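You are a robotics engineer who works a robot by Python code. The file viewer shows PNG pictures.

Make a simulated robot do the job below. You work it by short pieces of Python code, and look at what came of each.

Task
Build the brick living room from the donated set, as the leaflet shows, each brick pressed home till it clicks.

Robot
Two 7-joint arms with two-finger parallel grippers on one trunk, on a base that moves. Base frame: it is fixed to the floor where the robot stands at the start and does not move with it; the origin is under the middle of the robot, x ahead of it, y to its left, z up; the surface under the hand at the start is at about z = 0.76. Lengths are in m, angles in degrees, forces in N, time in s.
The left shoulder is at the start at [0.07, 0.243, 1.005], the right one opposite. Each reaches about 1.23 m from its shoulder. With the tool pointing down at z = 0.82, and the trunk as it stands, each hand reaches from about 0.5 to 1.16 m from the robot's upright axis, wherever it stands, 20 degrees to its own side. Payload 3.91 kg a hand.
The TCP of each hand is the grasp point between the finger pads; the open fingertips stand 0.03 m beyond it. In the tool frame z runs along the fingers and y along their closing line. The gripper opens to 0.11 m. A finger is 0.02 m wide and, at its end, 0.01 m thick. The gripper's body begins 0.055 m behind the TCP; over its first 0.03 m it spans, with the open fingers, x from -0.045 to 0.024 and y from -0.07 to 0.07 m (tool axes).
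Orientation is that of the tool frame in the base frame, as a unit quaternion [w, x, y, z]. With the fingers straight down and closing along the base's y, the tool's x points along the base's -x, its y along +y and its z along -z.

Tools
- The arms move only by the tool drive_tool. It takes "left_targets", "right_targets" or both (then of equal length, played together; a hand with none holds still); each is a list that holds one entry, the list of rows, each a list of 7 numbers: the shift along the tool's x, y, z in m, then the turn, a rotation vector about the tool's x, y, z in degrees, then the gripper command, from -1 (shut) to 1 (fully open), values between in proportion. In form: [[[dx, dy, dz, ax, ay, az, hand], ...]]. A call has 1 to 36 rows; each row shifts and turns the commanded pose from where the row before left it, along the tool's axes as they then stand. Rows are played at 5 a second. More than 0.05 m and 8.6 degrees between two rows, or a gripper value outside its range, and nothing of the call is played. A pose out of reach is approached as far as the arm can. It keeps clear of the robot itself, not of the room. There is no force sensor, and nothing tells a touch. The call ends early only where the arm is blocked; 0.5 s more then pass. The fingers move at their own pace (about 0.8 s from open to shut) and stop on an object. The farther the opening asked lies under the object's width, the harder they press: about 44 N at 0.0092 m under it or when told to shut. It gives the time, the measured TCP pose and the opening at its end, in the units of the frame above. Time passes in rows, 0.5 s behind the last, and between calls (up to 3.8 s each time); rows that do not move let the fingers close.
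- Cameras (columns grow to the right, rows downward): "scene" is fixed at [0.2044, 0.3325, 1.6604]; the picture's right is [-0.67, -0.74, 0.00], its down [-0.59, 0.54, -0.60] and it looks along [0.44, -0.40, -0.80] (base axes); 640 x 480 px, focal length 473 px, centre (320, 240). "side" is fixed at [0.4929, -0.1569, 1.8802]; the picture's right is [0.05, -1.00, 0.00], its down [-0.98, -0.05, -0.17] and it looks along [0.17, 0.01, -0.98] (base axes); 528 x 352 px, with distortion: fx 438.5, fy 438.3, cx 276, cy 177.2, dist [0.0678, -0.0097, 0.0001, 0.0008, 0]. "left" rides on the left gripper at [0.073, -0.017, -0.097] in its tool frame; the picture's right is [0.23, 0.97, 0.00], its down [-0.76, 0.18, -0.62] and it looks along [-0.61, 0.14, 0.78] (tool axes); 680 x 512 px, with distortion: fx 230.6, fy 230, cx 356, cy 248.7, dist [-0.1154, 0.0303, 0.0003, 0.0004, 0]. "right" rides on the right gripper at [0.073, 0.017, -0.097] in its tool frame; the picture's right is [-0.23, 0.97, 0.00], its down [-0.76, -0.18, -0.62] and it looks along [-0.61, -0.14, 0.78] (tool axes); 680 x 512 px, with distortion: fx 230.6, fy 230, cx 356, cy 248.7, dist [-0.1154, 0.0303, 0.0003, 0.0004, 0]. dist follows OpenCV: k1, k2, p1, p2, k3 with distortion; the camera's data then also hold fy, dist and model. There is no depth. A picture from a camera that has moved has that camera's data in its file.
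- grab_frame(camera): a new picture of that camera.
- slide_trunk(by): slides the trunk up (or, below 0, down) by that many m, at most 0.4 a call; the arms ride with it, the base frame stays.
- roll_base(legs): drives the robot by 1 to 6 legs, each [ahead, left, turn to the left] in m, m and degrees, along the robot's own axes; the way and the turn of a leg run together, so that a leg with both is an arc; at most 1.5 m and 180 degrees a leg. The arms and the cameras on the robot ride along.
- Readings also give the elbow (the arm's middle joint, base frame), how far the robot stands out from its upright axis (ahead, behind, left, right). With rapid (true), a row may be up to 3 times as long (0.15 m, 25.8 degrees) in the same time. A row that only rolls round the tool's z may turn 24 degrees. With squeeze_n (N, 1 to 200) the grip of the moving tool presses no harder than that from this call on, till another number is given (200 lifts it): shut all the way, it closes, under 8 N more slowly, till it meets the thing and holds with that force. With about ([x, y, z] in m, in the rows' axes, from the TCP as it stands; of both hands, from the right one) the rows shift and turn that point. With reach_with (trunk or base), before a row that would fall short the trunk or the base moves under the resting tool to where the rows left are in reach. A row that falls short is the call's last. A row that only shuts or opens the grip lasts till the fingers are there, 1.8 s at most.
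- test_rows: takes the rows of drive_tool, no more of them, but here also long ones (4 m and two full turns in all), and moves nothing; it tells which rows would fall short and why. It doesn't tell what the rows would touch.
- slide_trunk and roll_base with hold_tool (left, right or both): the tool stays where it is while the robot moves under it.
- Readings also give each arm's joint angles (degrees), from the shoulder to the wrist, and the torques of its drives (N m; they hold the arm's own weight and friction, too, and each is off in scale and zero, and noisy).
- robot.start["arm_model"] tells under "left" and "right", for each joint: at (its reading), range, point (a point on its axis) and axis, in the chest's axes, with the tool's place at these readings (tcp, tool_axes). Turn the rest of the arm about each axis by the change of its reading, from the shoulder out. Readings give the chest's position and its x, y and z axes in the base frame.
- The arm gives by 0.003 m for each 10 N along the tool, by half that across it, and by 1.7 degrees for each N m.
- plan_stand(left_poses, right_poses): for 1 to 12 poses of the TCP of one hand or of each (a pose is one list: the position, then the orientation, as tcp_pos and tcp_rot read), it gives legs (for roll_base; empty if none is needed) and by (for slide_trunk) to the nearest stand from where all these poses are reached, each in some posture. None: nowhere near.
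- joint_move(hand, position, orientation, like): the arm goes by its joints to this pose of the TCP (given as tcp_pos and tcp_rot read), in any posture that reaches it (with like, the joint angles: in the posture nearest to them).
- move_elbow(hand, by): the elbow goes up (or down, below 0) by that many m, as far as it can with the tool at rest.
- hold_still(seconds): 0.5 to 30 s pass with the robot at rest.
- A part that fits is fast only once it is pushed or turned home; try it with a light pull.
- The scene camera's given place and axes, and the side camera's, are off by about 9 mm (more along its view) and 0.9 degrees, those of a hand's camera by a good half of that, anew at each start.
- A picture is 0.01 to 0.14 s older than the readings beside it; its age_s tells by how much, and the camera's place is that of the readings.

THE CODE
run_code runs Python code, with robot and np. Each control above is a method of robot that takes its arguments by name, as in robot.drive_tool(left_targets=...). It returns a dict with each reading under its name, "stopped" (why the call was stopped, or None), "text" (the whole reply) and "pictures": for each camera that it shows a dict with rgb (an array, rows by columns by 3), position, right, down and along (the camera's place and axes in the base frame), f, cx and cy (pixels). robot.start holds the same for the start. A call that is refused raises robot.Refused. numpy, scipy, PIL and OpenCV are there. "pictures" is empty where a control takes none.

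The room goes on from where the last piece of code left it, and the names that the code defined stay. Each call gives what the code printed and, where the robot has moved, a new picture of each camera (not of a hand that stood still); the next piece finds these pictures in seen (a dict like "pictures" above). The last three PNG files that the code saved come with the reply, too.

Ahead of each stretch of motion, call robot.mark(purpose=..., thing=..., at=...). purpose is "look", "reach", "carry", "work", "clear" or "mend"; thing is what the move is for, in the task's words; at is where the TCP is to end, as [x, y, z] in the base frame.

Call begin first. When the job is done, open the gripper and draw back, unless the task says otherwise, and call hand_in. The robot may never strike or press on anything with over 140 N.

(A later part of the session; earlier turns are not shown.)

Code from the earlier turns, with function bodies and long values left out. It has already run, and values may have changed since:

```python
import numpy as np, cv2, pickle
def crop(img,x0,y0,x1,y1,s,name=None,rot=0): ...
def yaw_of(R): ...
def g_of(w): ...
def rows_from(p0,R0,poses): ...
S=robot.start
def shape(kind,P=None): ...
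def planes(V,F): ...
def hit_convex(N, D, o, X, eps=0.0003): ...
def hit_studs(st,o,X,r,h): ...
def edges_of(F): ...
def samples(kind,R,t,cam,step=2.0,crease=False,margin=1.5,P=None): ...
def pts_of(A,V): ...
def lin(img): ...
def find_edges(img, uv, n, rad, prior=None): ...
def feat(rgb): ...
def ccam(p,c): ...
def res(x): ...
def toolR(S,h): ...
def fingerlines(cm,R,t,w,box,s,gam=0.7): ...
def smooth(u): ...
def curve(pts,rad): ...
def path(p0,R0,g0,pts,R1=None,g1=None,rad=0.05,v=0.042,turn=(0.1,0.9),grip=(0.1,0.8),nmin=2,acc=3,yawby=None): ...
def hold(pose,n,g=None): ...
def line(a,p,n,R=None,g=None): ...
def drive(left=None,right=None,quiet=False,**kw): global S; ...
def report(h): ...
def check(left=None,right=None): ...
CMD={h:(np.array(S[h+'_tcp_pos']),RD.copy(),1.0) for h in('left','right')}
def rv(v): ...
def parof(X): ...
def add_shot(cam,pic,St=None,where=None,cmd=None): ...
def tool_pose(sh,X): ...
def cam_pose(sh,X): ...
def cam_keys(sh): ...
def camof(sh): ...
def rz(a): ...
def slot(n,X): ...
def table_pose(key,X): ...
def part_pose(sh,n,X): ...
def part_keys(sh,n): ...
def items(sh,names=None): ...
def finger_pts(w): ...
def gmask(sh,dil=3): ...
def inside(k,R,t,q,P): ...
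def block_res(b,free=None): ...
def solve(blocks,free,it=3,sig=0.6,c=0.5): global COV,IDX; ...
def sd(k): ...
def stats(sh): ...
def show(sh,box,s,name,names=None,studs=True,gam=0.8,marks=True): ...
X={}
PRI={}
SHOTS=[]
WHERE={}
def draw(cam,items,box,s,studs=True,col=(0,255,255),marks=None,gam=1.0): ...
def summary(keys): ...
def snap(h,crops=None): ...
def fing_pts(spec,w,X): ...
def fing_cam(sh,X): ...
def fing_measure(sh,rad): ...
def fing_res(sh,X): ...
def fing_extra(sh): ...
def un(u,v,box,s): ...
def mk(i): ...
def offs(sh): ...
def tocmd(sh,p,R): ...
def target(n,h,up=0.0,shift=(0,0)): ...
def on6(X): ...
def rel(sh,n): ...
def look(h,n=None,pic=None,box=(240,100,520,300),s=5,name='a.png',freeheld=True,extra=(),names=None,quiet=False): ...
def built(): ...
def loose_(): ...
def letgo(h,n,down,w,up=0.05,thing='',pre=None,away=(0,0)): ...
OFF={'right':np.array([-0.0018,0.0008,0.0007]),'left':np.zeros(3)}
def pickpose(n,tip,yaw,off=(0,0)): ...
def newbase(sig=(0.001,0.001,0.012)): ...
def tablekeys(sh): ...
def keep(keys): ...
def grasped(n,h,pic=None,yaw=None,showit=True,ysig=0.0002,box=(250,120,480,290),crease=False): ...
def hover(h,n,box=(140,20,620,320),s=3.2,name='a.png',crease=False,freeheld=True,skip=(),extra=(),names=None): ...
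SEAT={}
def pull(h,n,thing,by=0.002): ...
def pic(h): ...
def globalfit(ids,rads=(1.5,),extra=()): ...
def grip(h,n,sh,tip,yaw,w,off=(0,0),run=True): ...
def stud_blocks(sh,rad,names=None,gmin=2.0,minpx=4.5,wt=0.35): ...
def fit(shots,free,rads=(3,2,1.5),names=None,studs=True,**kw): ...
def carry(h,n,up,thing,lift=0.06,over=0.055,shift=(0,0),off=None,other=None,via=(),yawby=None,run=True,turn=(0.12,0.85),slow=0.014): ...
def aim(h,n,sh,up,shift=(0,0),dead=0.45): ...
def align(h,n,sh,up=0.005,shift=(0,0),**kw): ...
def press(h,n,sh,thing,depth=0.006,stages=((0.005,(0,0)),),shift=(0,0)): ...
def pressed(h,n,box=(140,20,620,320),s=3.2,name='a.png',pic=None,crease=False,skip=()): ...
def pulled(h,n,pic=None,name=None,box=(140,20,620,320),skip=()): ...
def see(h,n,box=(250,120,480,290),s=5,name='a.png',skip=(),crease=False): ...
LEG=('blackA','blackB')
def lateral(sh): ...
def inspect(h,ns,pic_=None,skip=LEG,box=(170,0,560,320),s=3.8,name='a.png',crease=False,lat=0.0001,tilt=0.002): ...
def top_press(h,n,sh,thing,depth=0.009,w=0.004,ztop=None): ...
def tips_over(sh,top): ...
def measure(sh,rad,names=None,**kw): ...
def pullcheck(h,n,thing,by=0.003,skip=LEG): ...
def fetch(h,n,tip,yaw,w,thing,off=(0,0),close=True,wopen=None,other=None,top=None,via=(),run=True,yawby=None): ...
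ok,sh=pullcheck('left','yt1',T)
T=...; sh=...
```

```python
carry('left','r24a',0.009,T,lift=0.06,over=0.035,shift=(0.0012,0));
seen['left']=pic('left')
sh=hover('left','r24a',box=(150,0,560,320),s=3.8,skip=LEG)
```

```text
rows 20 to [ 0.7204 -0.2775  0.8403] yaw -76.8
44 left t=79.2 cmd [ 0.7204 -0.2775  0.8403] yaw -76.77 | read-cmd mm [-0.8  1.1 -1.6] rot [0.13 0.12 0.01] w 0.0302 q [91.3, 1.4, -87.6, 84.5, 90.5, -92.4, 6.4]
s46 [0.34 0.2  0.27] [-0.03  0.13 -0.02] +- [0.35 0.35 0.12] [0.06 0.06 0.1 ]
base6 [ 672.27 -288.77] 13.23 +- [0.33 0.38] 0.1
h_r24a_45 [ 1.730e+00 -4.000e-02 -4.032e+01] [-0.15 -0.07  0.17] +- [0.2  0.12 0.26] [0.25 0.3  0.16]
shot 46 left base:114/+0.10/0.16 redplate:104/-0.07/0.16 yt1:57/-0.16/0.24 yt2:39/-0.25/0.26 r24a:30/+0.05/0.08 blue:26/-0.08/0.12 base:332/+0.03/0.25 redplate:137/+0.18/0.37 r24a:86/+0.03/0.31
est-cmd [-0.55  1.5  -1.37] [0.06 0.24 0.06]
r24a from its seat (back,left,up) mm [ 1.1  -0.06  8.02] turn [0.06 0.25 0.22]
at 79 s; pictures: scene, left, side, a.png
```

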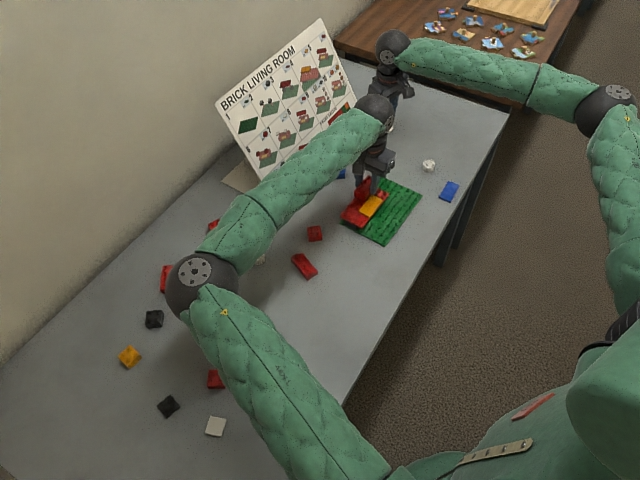

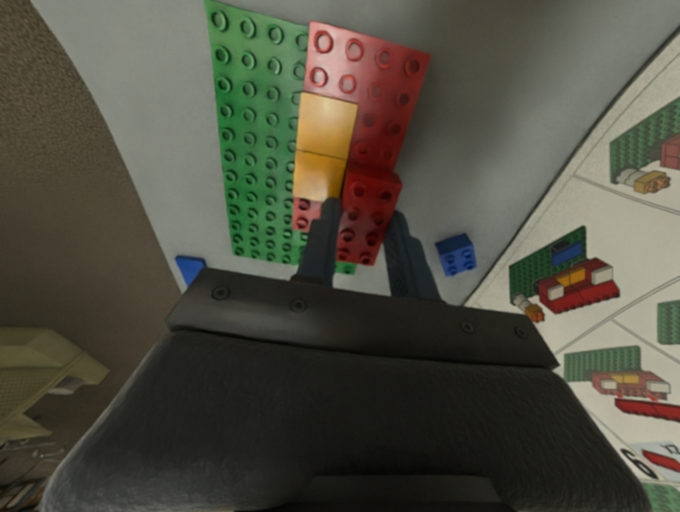

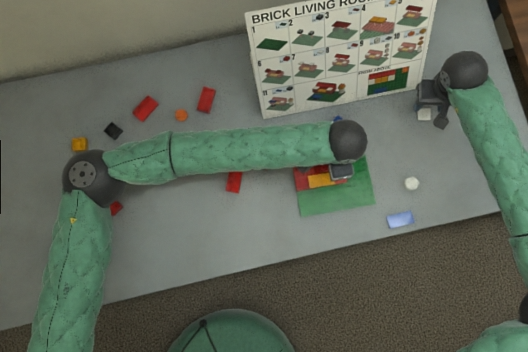

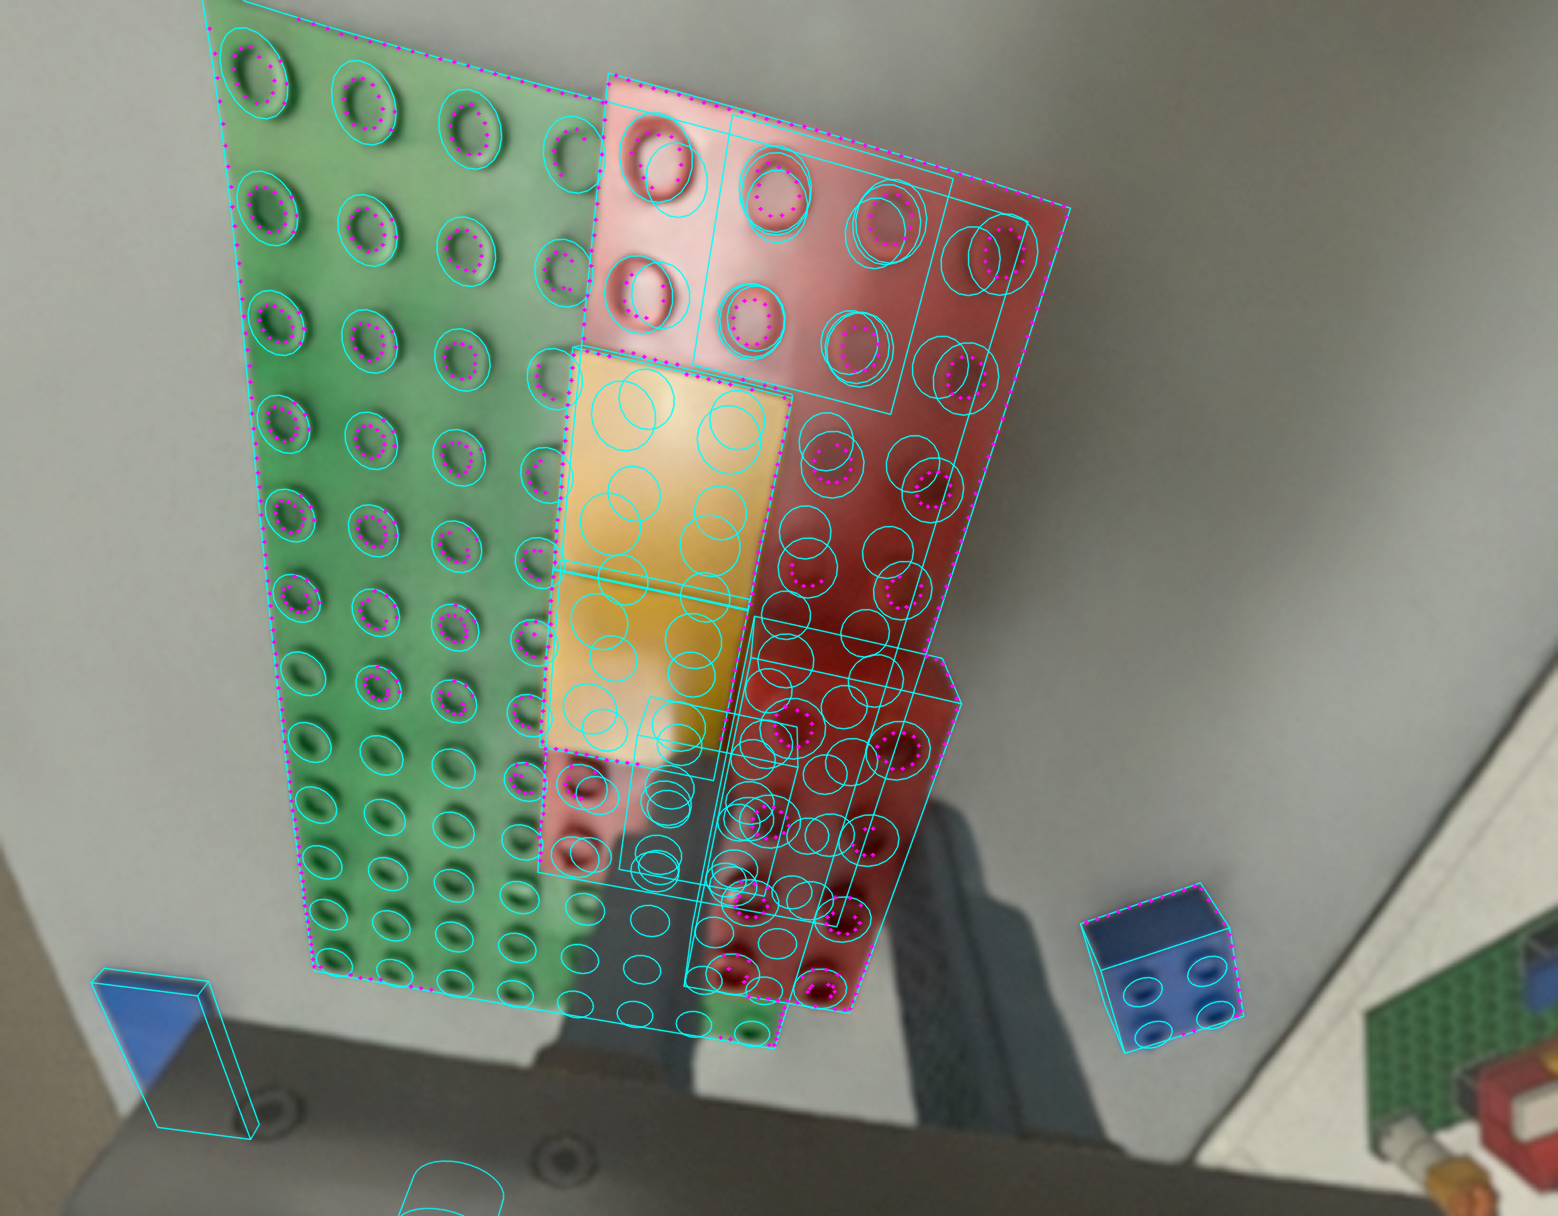

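```python
def seat(h,n,sh,thing,depth,shift=(0,0),skip=LEG,box=(200,40,540,320),crease=False,tol=0.001,up=0.0052):
    sh=align(h,n,sh,up=up,shift=shift,skip=skip,name=None,crease=crease)
    e=sh['rel'][0]
    if np.linalg.norm(e[:2]-np.array(shift))>tol or e[2]>0.0064: print('NOT PRESSED'); return False,sh
    press(h,n,sh,thing,depth=depth,stages=((0.0045,(0,0)),))
    sh=pressed(h,n,box=box,s=4,pic=pic(h),skip=skip,crease=crease)
    return abs(sh['rel'][0][2])<0.0006,sh
ok,sh=seat('left','r24a',sh,T,0.011,shift=(0.0005,0))
```

```text
45 left t=79.9 cmd [ 0.7198 -0.2775  0.8375] yaw -76.77 | read-cmd mm [-1.6  1.5  0.4] rot [0.13 0.12 0.01] w 0.0302 q [91.2, 1.5, -87.7, 84.6, 90.4, -92.3, 6.5]
s47 [ 0.64  0.34 -0.24] [-0.03  0.15  0.  ] +- [0.31 0.29 0.12] [0.06 0.06 0.09]
base6 [ 672.17 -288.81] 13.26 +- [0.29 0.3 ] 0.09
h_r24a_45 [  1.74  -0.07 -40.26] [-0.14 -0.23  0.13] +- [0.21 0.12 0.27] [0.25 0.3  0.16]
shot 47 left base:113/+0.10/0.13 redplate:103/-0.08/0.14 yt1:57/-0.11/0.30 yt2:27/-0.07/0.21 r24a:29/+0.06/0.11 blue:26/-0.06/0.15 base:350/-0.02/0.27 redplate:130/+0.10/0.35 r24a:84/+0.06/0.22
est-cmd [-0.71  2.24 -0.43] [0.07 0.26 0.08]
r24a from its seat (back,left,up) mm [0.59 0.75 6.2 ] turn [-0.09  0.27  0.18]
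46 left t=81.5 cmd [ 0.7194 -0.2784  0.8203] yaw -76.77 | read-cmd mm [ 0.5  3.4 13.4] rot [0.02 0.36 0.01] w 0.0302 q [90.7, 1.3, -87.7, 84.0, 90.2, -92.2, 6.0]
[35.75, 0.51, 0.97, -3.76, -0.55, 1.25, 0.06]
h_r24a_45 [  1.73  -0.07 -40.24] [-0.15 -0.2   0.16] +- [0.21 0.12 0.27] [0.26 0.31 0.16]
shot 48 left base:107/+0.06/0.13 redplate:105/-0.04/0.15 yt1:57/-0.12/0.25 yt2:37/-0.19/0.22 r24a:29/+0.06/0.09 base:351/+0.04/0.25 redplate:136/+0.12/0.29 r24a:85/+0.10/0.27
est-cmd [ 0.28  2.82 13.75] [-0.04  0.42  0.09]
r24a from its seat (back,left,up) mm [0.96 0.29 3.2 ] turn [-0.13  0.46  0.21]
at 82 s; pictures: scene, left, side, a.png
```

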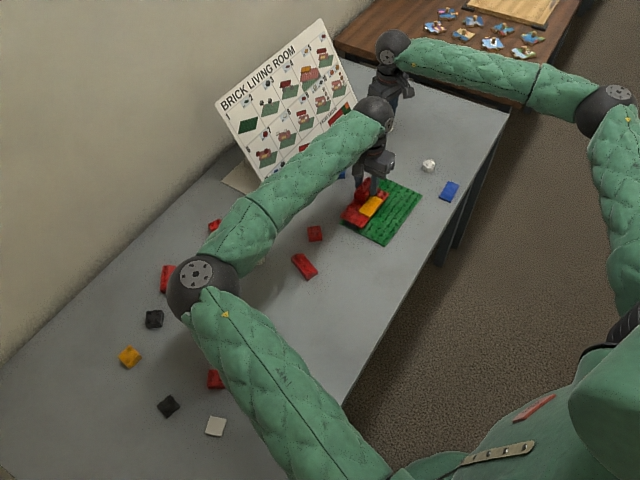

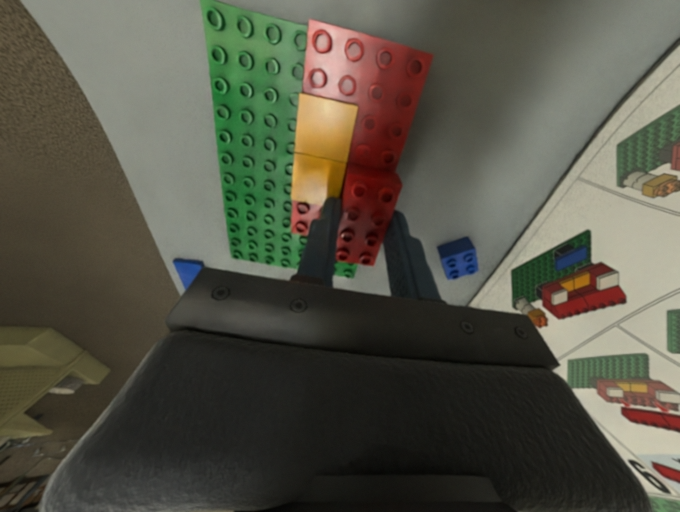

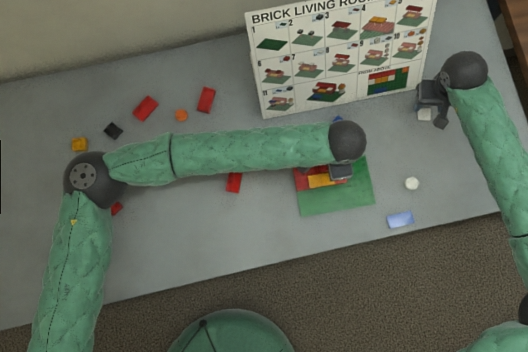

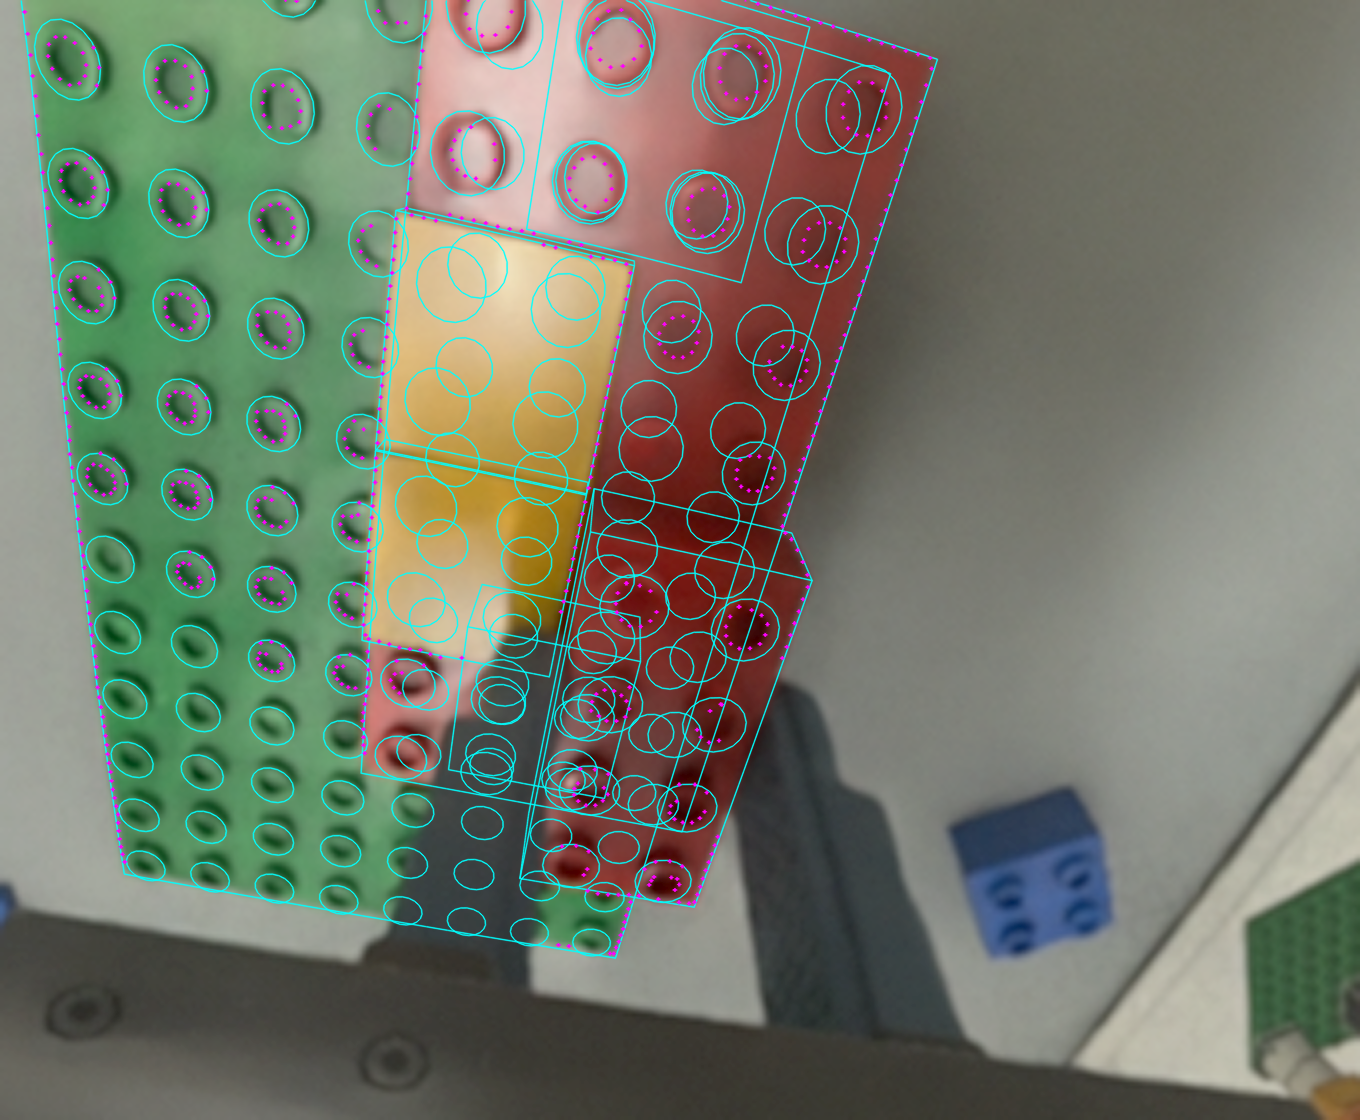

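```python
def search_press(a,p,R,depth,r=0.001,start=180,touch=0.0026):
    # p: commanded pose for the seat. Light touch, one small circle, then press.
    Rb,_=table_pose(WHERE['base'][1],X); ps=[]
    ps+=line(a,p+[0,0,touch],max(1,int(np.ceil(abs(a[0][2]-p[2]-touch)/0.006))),R)
    for k in range(6):
        th=np.radians(start+60*k); ps.append((p+Rb@[r*np.cos(th),r*np.sin(th),touch-0.0002*(k+1)],R,a[2]))
    ps.append((p+[0,0,0.0005],R,a[2]))
    ps+=line(ps[-1],p-[0,0,depth],int(np.ceil(depth/0.0035)))
    return ps
Rb,_=table_pose(WHERE['base'][1],X)
SEAT['r24a']=SEAT['r24a']+Rb@[-0.0006,-0.00015,0]
robot.mark(purpose='work',thing=T+': press home',at=[float(v) for v in target('r24a','left')[0]])
c=CMD['left']; drive(left=search_press(c,SEAT['r24a'],c[1],0.011)); print(S['left_joint torques'])
sh=pressed('left','r24a',box=(200,40,540,320),s=4,pic=pic('left'),skip=LEG)
```

```text
47 left t=84.5 cmd [ 0.7188 -0.2787  0.8203] yaw -76.77 | read-cmd mm [-1.9  2.4  9.6] rot [0.2  0.21 0.1 ] w 0.0302 q [90.3, 1.4, -88.1, 84.5, 89.7, -91.8, 6.5]
[40.92, 1.59, 3.84, -4.22, -0.38, 0.83, -0.02]
h_r24a_45 [  1.71  -0.05 -40.21] [-0.13 -0.26  0.11] +- [0.21 0.12 0.27] [0.25 0.29 0.16]
shot 49 left base:103/+0.04/0.11 redplate:106/-0.02/0.12 yt1:60/-0.18/0.28 yt2:24/-0.06/0.17 r24a:28/+0.04/0.10 base:356/+0.03/0.21 redplate:136/+0.15/0.36 r24a:88/-0.01/0.26
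est-cmd [-0.01  2.28  9.68] [ 0.11  0.25 -0.09]
r24a from its seat (back,left,up) mm [ 0.1  -0.22 -0.84] turn [-0.08  0.24 -0.  ]
at 85 s; pictures: scene, left, side, a.png
```

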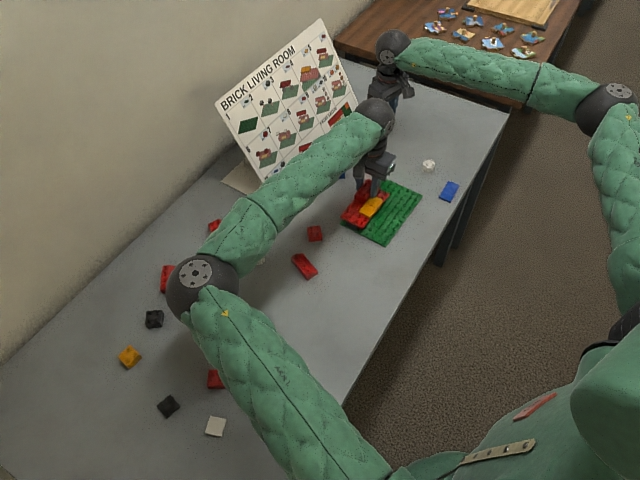

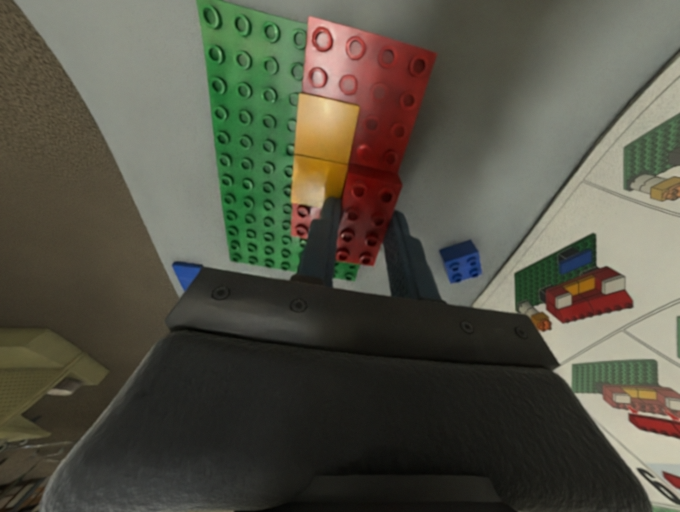

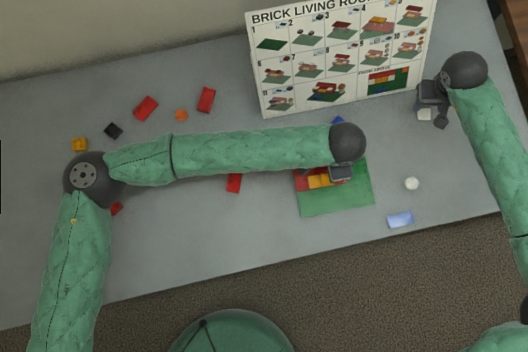

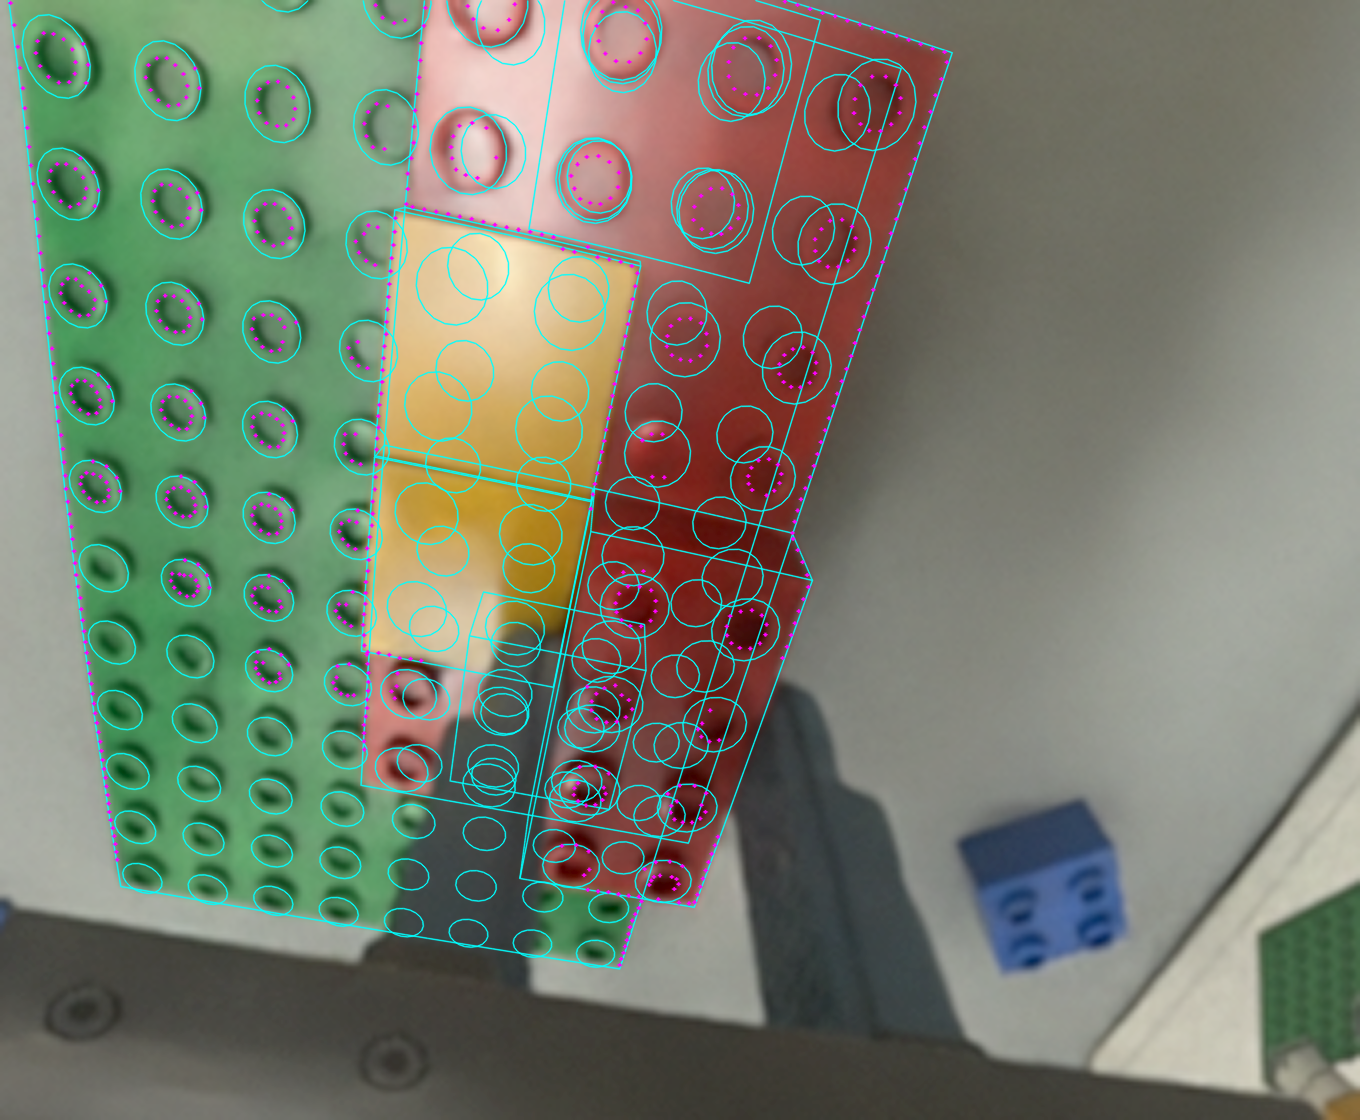

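```python
def heights(ids,ns,crease=False):
    shots=[SHOTS[i] for i in ids]; ks=[]; old=[(s_,dict(s_['where']),X['s%d'%s_['id']].copy()) for s_ in shots]
    for n in ns:
        k='d_'+n; X[k]=np.zeros(6); PRI[k]=(np.zeros(6),np.array([0.00005,0.00005,0.003,0.01,0.01,0.001])); ks.append(k)
        for s_ in shots:
            if s_['where'][n][0]=='built': s_['where'][n]=('built',k)
    nm=[n for n,w in shots[-1]['where'].items() if w[0]=='built']+['base']
    fit(shots,['s%d'%i for i in ids]+ks,rads=(1.5,1.5),names=nm,crease=crease)
    for k in ks: print(k,'dz %.2f +- %.2f mm'%(X[k][2]*1e3,sd(k)[2]*1e3),'tilt',np.round(np.degrees(X[k][3:5]),2),'+-',np.round(np.degrees(sd(k)[3:5]),2))
    for s_,w,x in old: s_['where']=w; X['s%d'%s_['id']]=x
heights([46,47,48,49],['yt1','yt2','redplate'])
heights([29,30,31,32,34,36],['redplate'])
SEAT['r24a'][2]-=0.0008
ok,sh=pullcheck('left','r24a',T)
```

```text
d_yt1 dz 0.81 +- 0.25 mm tilt [-0.1  0.5] +- [0.52 0.46]
d_yt2 dz 0.49 +- 0.20 mm tilt [0.01 0.28] +- [0.54 0.47]
d_redplate dz 0.57 +- 0.17 mm tilt [-0.42 -0.09] +- [0.18 0.26]
d_redplate dz 0.09 +- 0.10 mm tilt [ 0.   -0.01] +- [0.07 0.14]
48 left t=85.3 cmd [ 0.7188 -0.2787  0.8335] yaw -76.77 | read-cmd mm [-0.4  1.4 -3. ] rot [0.2  0.21 0.1 ] w 0.0302 q [90.4, 1.4, -87.9, 84.7, 89.6, -91.9, 6.6]
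shot 50 left base:103/+0.05/0.10 redplate:106/-0.01/0.14 yt1:60/-0.14/0.25 yt2:24/-0.17/0.19 r24a:28/+0.02/0.09 base:354/+0.02/0.23 redplate:128/+0.07/0.32 r24a:88/+0.07/0.26
r24a from its seat (back,left,up) mm [ 0.1  -0.18 -0.8 ] turn [-0.02  0.25 -0.02]
hand rose over the table by 0.33 +- 0.58 mm, over the model by -0.00 mm
UNCLEAR
at 85 s; pictures: scene, side
```

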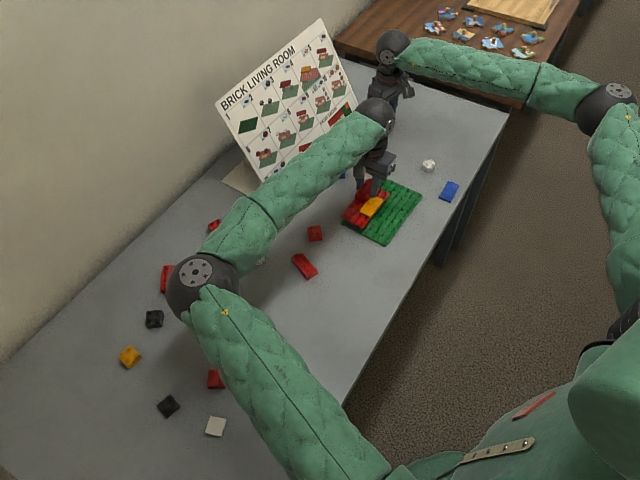

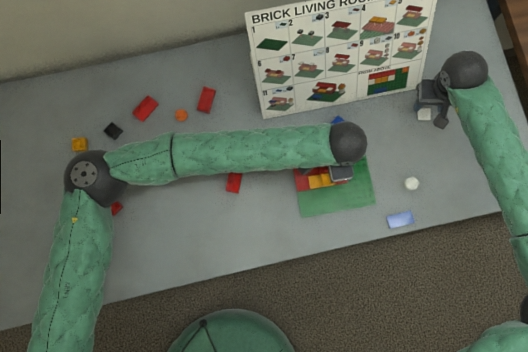

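```python
ok,sh=pullcheck('left','r24a',T,by=0.006)
if ok:
    letgo('left','r24a',sh['lift'],0.042,thing=T,up=0.04); newbase()
    fetch('left','r24b',0.0095,-90,0.032,T)
    sh=grasped('r24b','left',pic=pic('left'),box=(230,90,500,300))
```

```text
49 left t=86.3 cmd [ 0.7188 -0.2787  0.8365] yaw -76.77 | read-cmd mm [-1.2  1.8 -1.8] rot [0.2  0.21 0.1 ] w 0.0302 q [90.6, 1.4, -87.7, 84.7, 89.8, -92.2, 6.6]
shot 51 left base:103/+0.06/0.11 redplate:106/-0.01/0.13 yt1:60/-0.12/0.28 yt2:24/-0.15/0.18 r24a:28/+0.08/0.13 base:356/+0.05/0.21 redplate:134/+0.13/0.36 r24a:87/+0.10/0.31
r24a from its seat (back,left,up) mm [ 0.11 -0.23 -0.89] turn [0.   0.28 0.05]
hand rose over the table by 4.89 +- 0.58 mm, over the model by 0.03 mm
HOLDS
50 left t=87.8 cmd [ 0.7188 -0.2787  0.8716] yaw -76.77 | read-cmd mm [-2.8  1.3 -1.4] rot [0.2  0.21 0.1 ] w 0.0423 q [93.4, 1.3, -87.0, 84.5, 92.6, -93.2, 6.6]
rows 17 to [0.8828 0.0515 0.7986] yaw -11.6
51 left t=91.6 cmd [0.8828 0.0515 0.7986] yaw -11.63 | read-cmd mm [-0.6  3.3 -2.7] rot [0.35 0.08 0.15] w 0.0304 q [88.7, 26.9, -89.0, 84.0, 88.2, -90.1, 45.6]
before closing: part in hand [  0.08  -0.48 -38.53] rel yaw -0.21
s52 [-0.5  -0.18  0.71] [-0.05 -0.02  0.05] +- [0.36 0.34 0.26] [0.09 0.11 0.1 ]
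h_r24b_52 [  0.26  -0.05 -38.83] [-0.29 -0.03 -0.13] +- [0.14 0.11 0.25] [0.21 0.21 0.15]
shot 52 left r24b:58/+0.04/0.12 sl2:46/-0.02/0.12 orange:20/+0.29/0.29 r24b:78/+0.20/0.31 orange:55/+0.09/0.20
est-cmd [-0.71  2.17 -1.19] tips over table 8.81
at 92 s; pictures: scene, left, side, g.png
```

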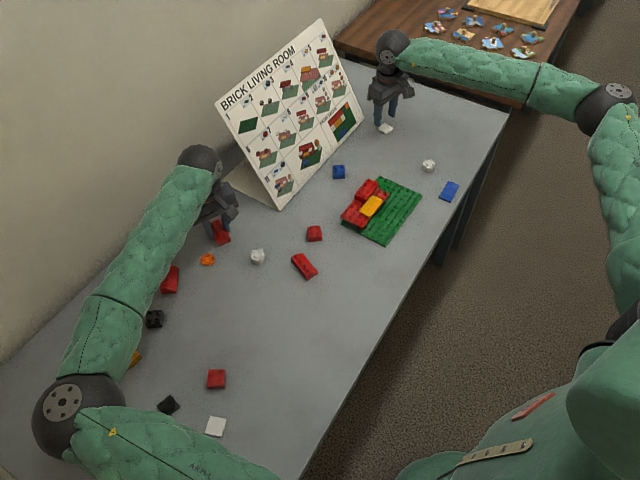

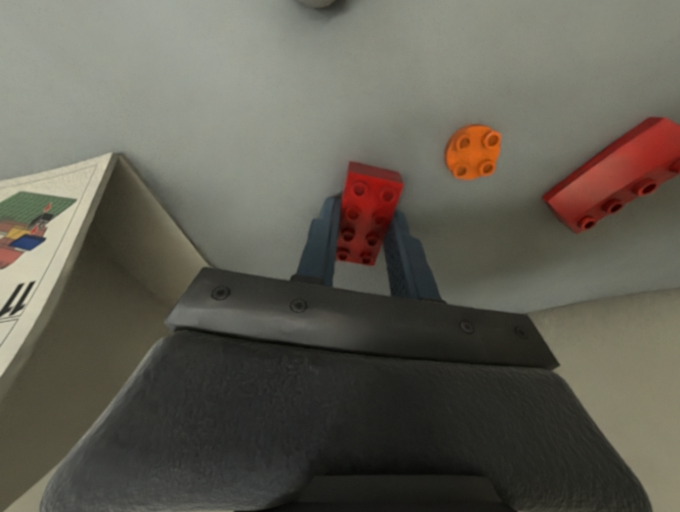

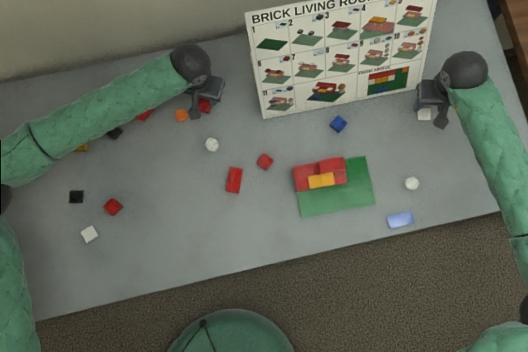

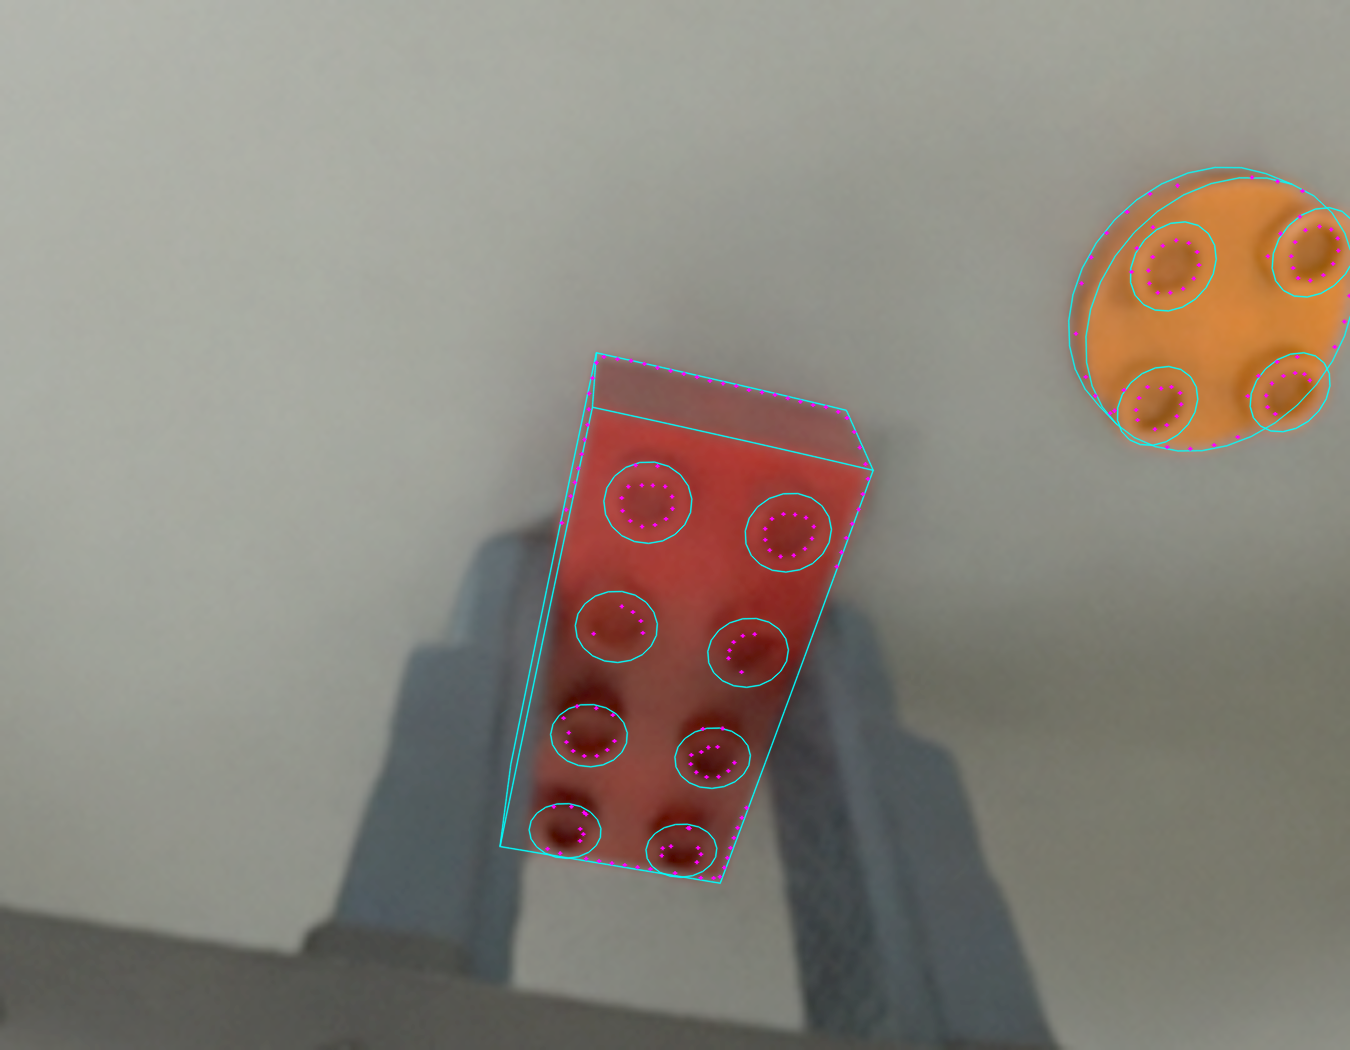

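```python
def press(h,n,sh,thing,depth=0.008,start=180,r=0.0009,**kw):
    robot.mark(purpose='work',thing=thing+': press home',at=[float(v) for v in target(n,h)[0]])
    a=CMD[h]; p,R=aim(h,n,sh,0); SEAT[n]=p
    ps=line(a,p+[0,0,min(0.0046,sh['rel'][0][2])],1,R); ps+=search_press(ps[-1],p,R,depth,r=r,start=start)
    drive(**{h:ps}); print(S[h+'_joint torques'])
def seat(h,n,sh,thing,depth,shift=(0,0),skip=LEG,box=(200,40,540,320),crease=False,tol=0.0012,up=0.005,start=180):
    sh=align(h,n,sh,up=up,shift=shift,skip=skip,name=None,crease=crease)
    e=sh['rel'][0]
    if np.linalg.norm(e[:2]-np.array(shift))>tol or e[2]>0.0064: print('NOT PRESSED'); return False,sh
    press(h,n,sh,thing,depth=depth,start=start)
    sh=pressed(h,n,box=box,s=4,pic=pic(h),skip=skip,crease=crease)
    return sh['rel'][0][2]<0.0004,sh
p,_=target('r24b','left',0.009); top=p[2]+0.04
carry('left','r24b',0.009,T,lift=0.06,over=0.04,shift=(0.0012,0.004),via=[[0.765,-0.06,top]]);
seen['left']=pic('left')
sh=hover('left','r24b',box=(150,0,560,320),s=3.8,skip=LEG)
```

```text
rows 17 to [ 0.7051 -0.2131  0.8389] yaw -76.6
52 left t=95.4 cmd [ 0.7051 -0.2131  0.8389] yaw -76.61 | read-cmd mm [-1.8  3.7 -0. ] rot [0.24 0.15 0.26] w 0.0303 q [91.3, 8.7, -87.8, 93.5, 90.7, -92.3, 8.5]
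s53 [0.42 0.37 0.25] [0.02 0.03 0.02] +- [0.39 0.36 0.26] [0.09 0.09 0.1 ]
base7 [ 671.23 -289.03] 13.53 +- [0.44 0.38] 0.13
h_r24b_52 [  0.18  -0.12 -38.94] [-0.32 -0.09 -0.03] +- [0.14 0.11 0.26] [0.25 0.31 0.15]
shot 53 left base:98/-0.21/0.23 redplate:30/+0.09/0.17 yt1:20/-0.36/0.38 r24a:6/-0.32/0.32 r24b:41/+0.00/0.19 r22a:51/+0.02/0.11 base:142/+0.10/0.21 redplate:42/+0.14/0.42 r24a:12/-0.10/0.39 r24b:94/+0.12/0.27 r22a:52/+0.29/0.30
est-cmd [-1.07  3.81 -0.17] [0.22 0.19 0.29]
r24b from its seat (back,left,up) mm [2.48 5.85 9.22] turn [0.2  0.17 0.12]
at 95 s; pictures: scene, left, side, a.png
```

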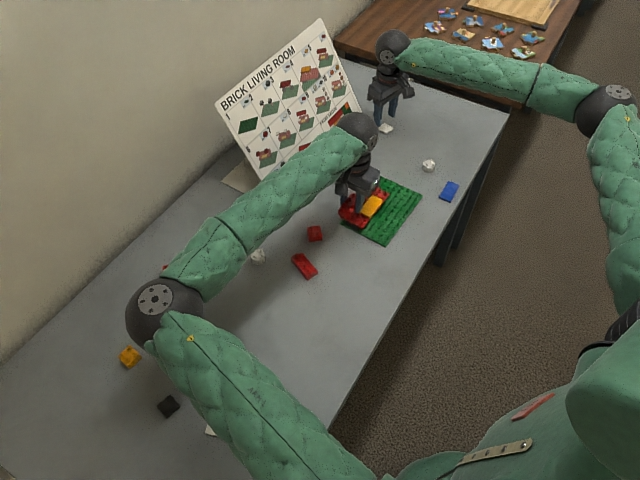

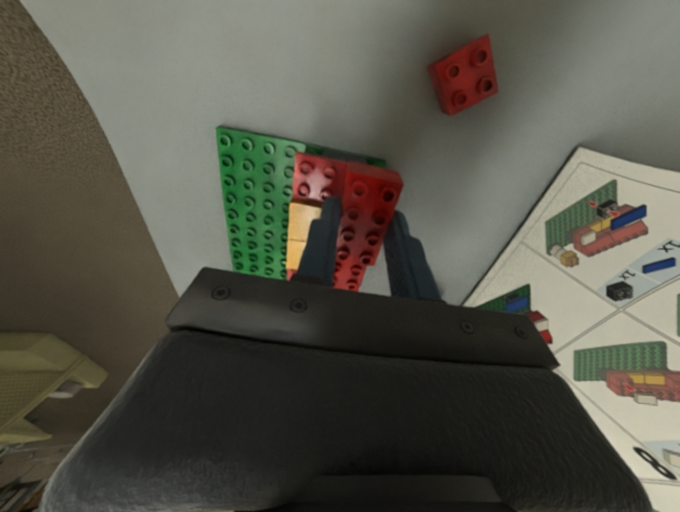

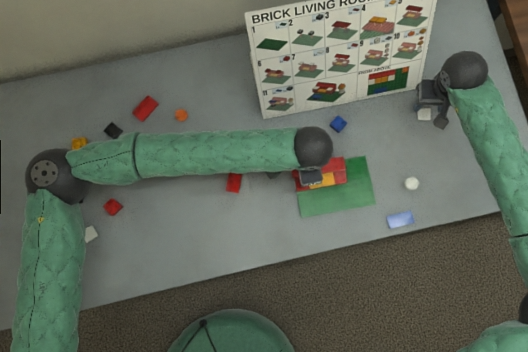

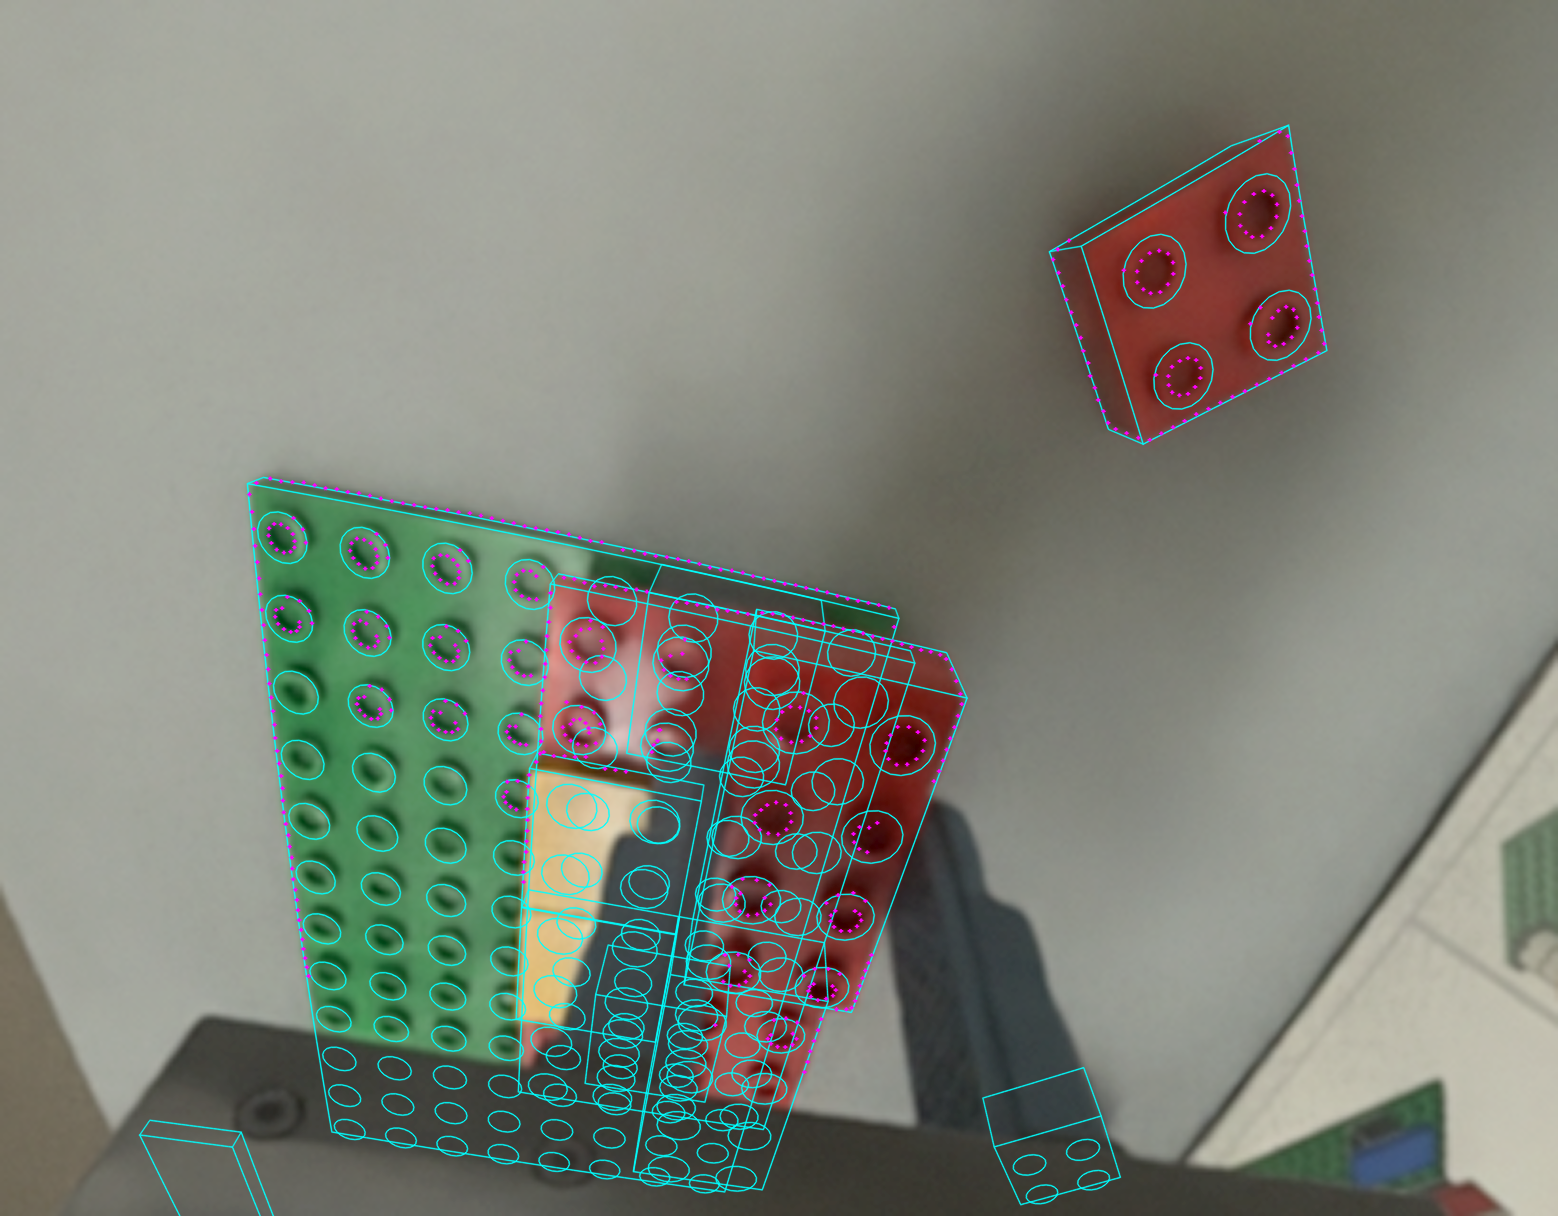

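```python
ok,sh=seat('left','r24b',sh,T,0.011,shift=(0.0005,0.0006),start=225,box=(200,100,520,320))
```

```text
53 left t=96.2 cmd [ 0.7044 -0.2187  0.8347] yaw -76.61 | read-cmd mm [-0.9  3.5 -1.4] rot [0.24 0.15 0.26] w 0.0303 q [91.0, 8.0, -88.0, 92.9, 90.3, -92.1, 8.5]
s54 [-0.03  0.73  0.09] [ 0.07  0.04 -0.  ] +- [0.3  0.29 0.22] [0.09 0.08 0.08]
base7 [ 671.24 -289.17] 13.54 +- [0.32 0.28] 0.1
h_r24b_52 [  0.29  -0.07 -39.03] [-0.34 -0.08 -0.03] +- [0.21 0.12 0.28] [0.25 0.33 0.16]
shot 54 left base:93/-0.09/0.17 redplate:40/+0.05/0.21 yt1:24/-0.27/0.32 r24a:6/-0.30/0.30 r24b:22/+0.08/0.09 r22a:53/+0.02/0.13 base:162/+0.10/0.23 redplate:42/+0.27/0.35 r24a:20/+0.11/0.24 r24b:92/+0.18/0.28 r22a:53/+0.29/0.41
est-cmd [-0.46  2.87 -1.12] [0.28 0.2  0.27]
r24b from its seat (back,left,up) mm [ 0.95 -0.4   3.95] turn [0.27 0.18 0.1 ]
54 left t=99.0 cmd [ 0.7033 -0.2185  0.8197] yaw -76.61 | read-cmd mm [-1.7  2.1 10. ] rot [0.17 0.06 0.26] w 0.0303 q [90.5, 8.0, -88.0, 92.9, 90.0, -92.0, 8.6]
[39.6, 3.48, 4.41, -3.18, -0.04, 0.25, 0.05]
h_r24b_52 [  0.26  -0.08 -39.  ] [-0.34 -0.12 -0.03] +- [0.21 0.12 0.28] [0.26 0.34 0.16]
shot 55 left base:99/-0.08/0.15 redplate:41/+0.02/0.22 yt1:22/-0.06/0.18 r24a:6/-0.11/0.12 r24b:21/+0.03/0.08 base:159/+0.08/0.23 redplate:41/-0.06/0.33 r24a:22/+0.17/0.32 r24b:93/+0.18/0.23
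est-cmd [-0.19  2.87  9.51] [0.17 0.18 0.21]
r24b from its seat (back,left,up) mm [ 0.26 -0.09 -0.33] turn [0.13 0.19 0.03]
at 99 s; pictures: scene, left, side, a.png
```

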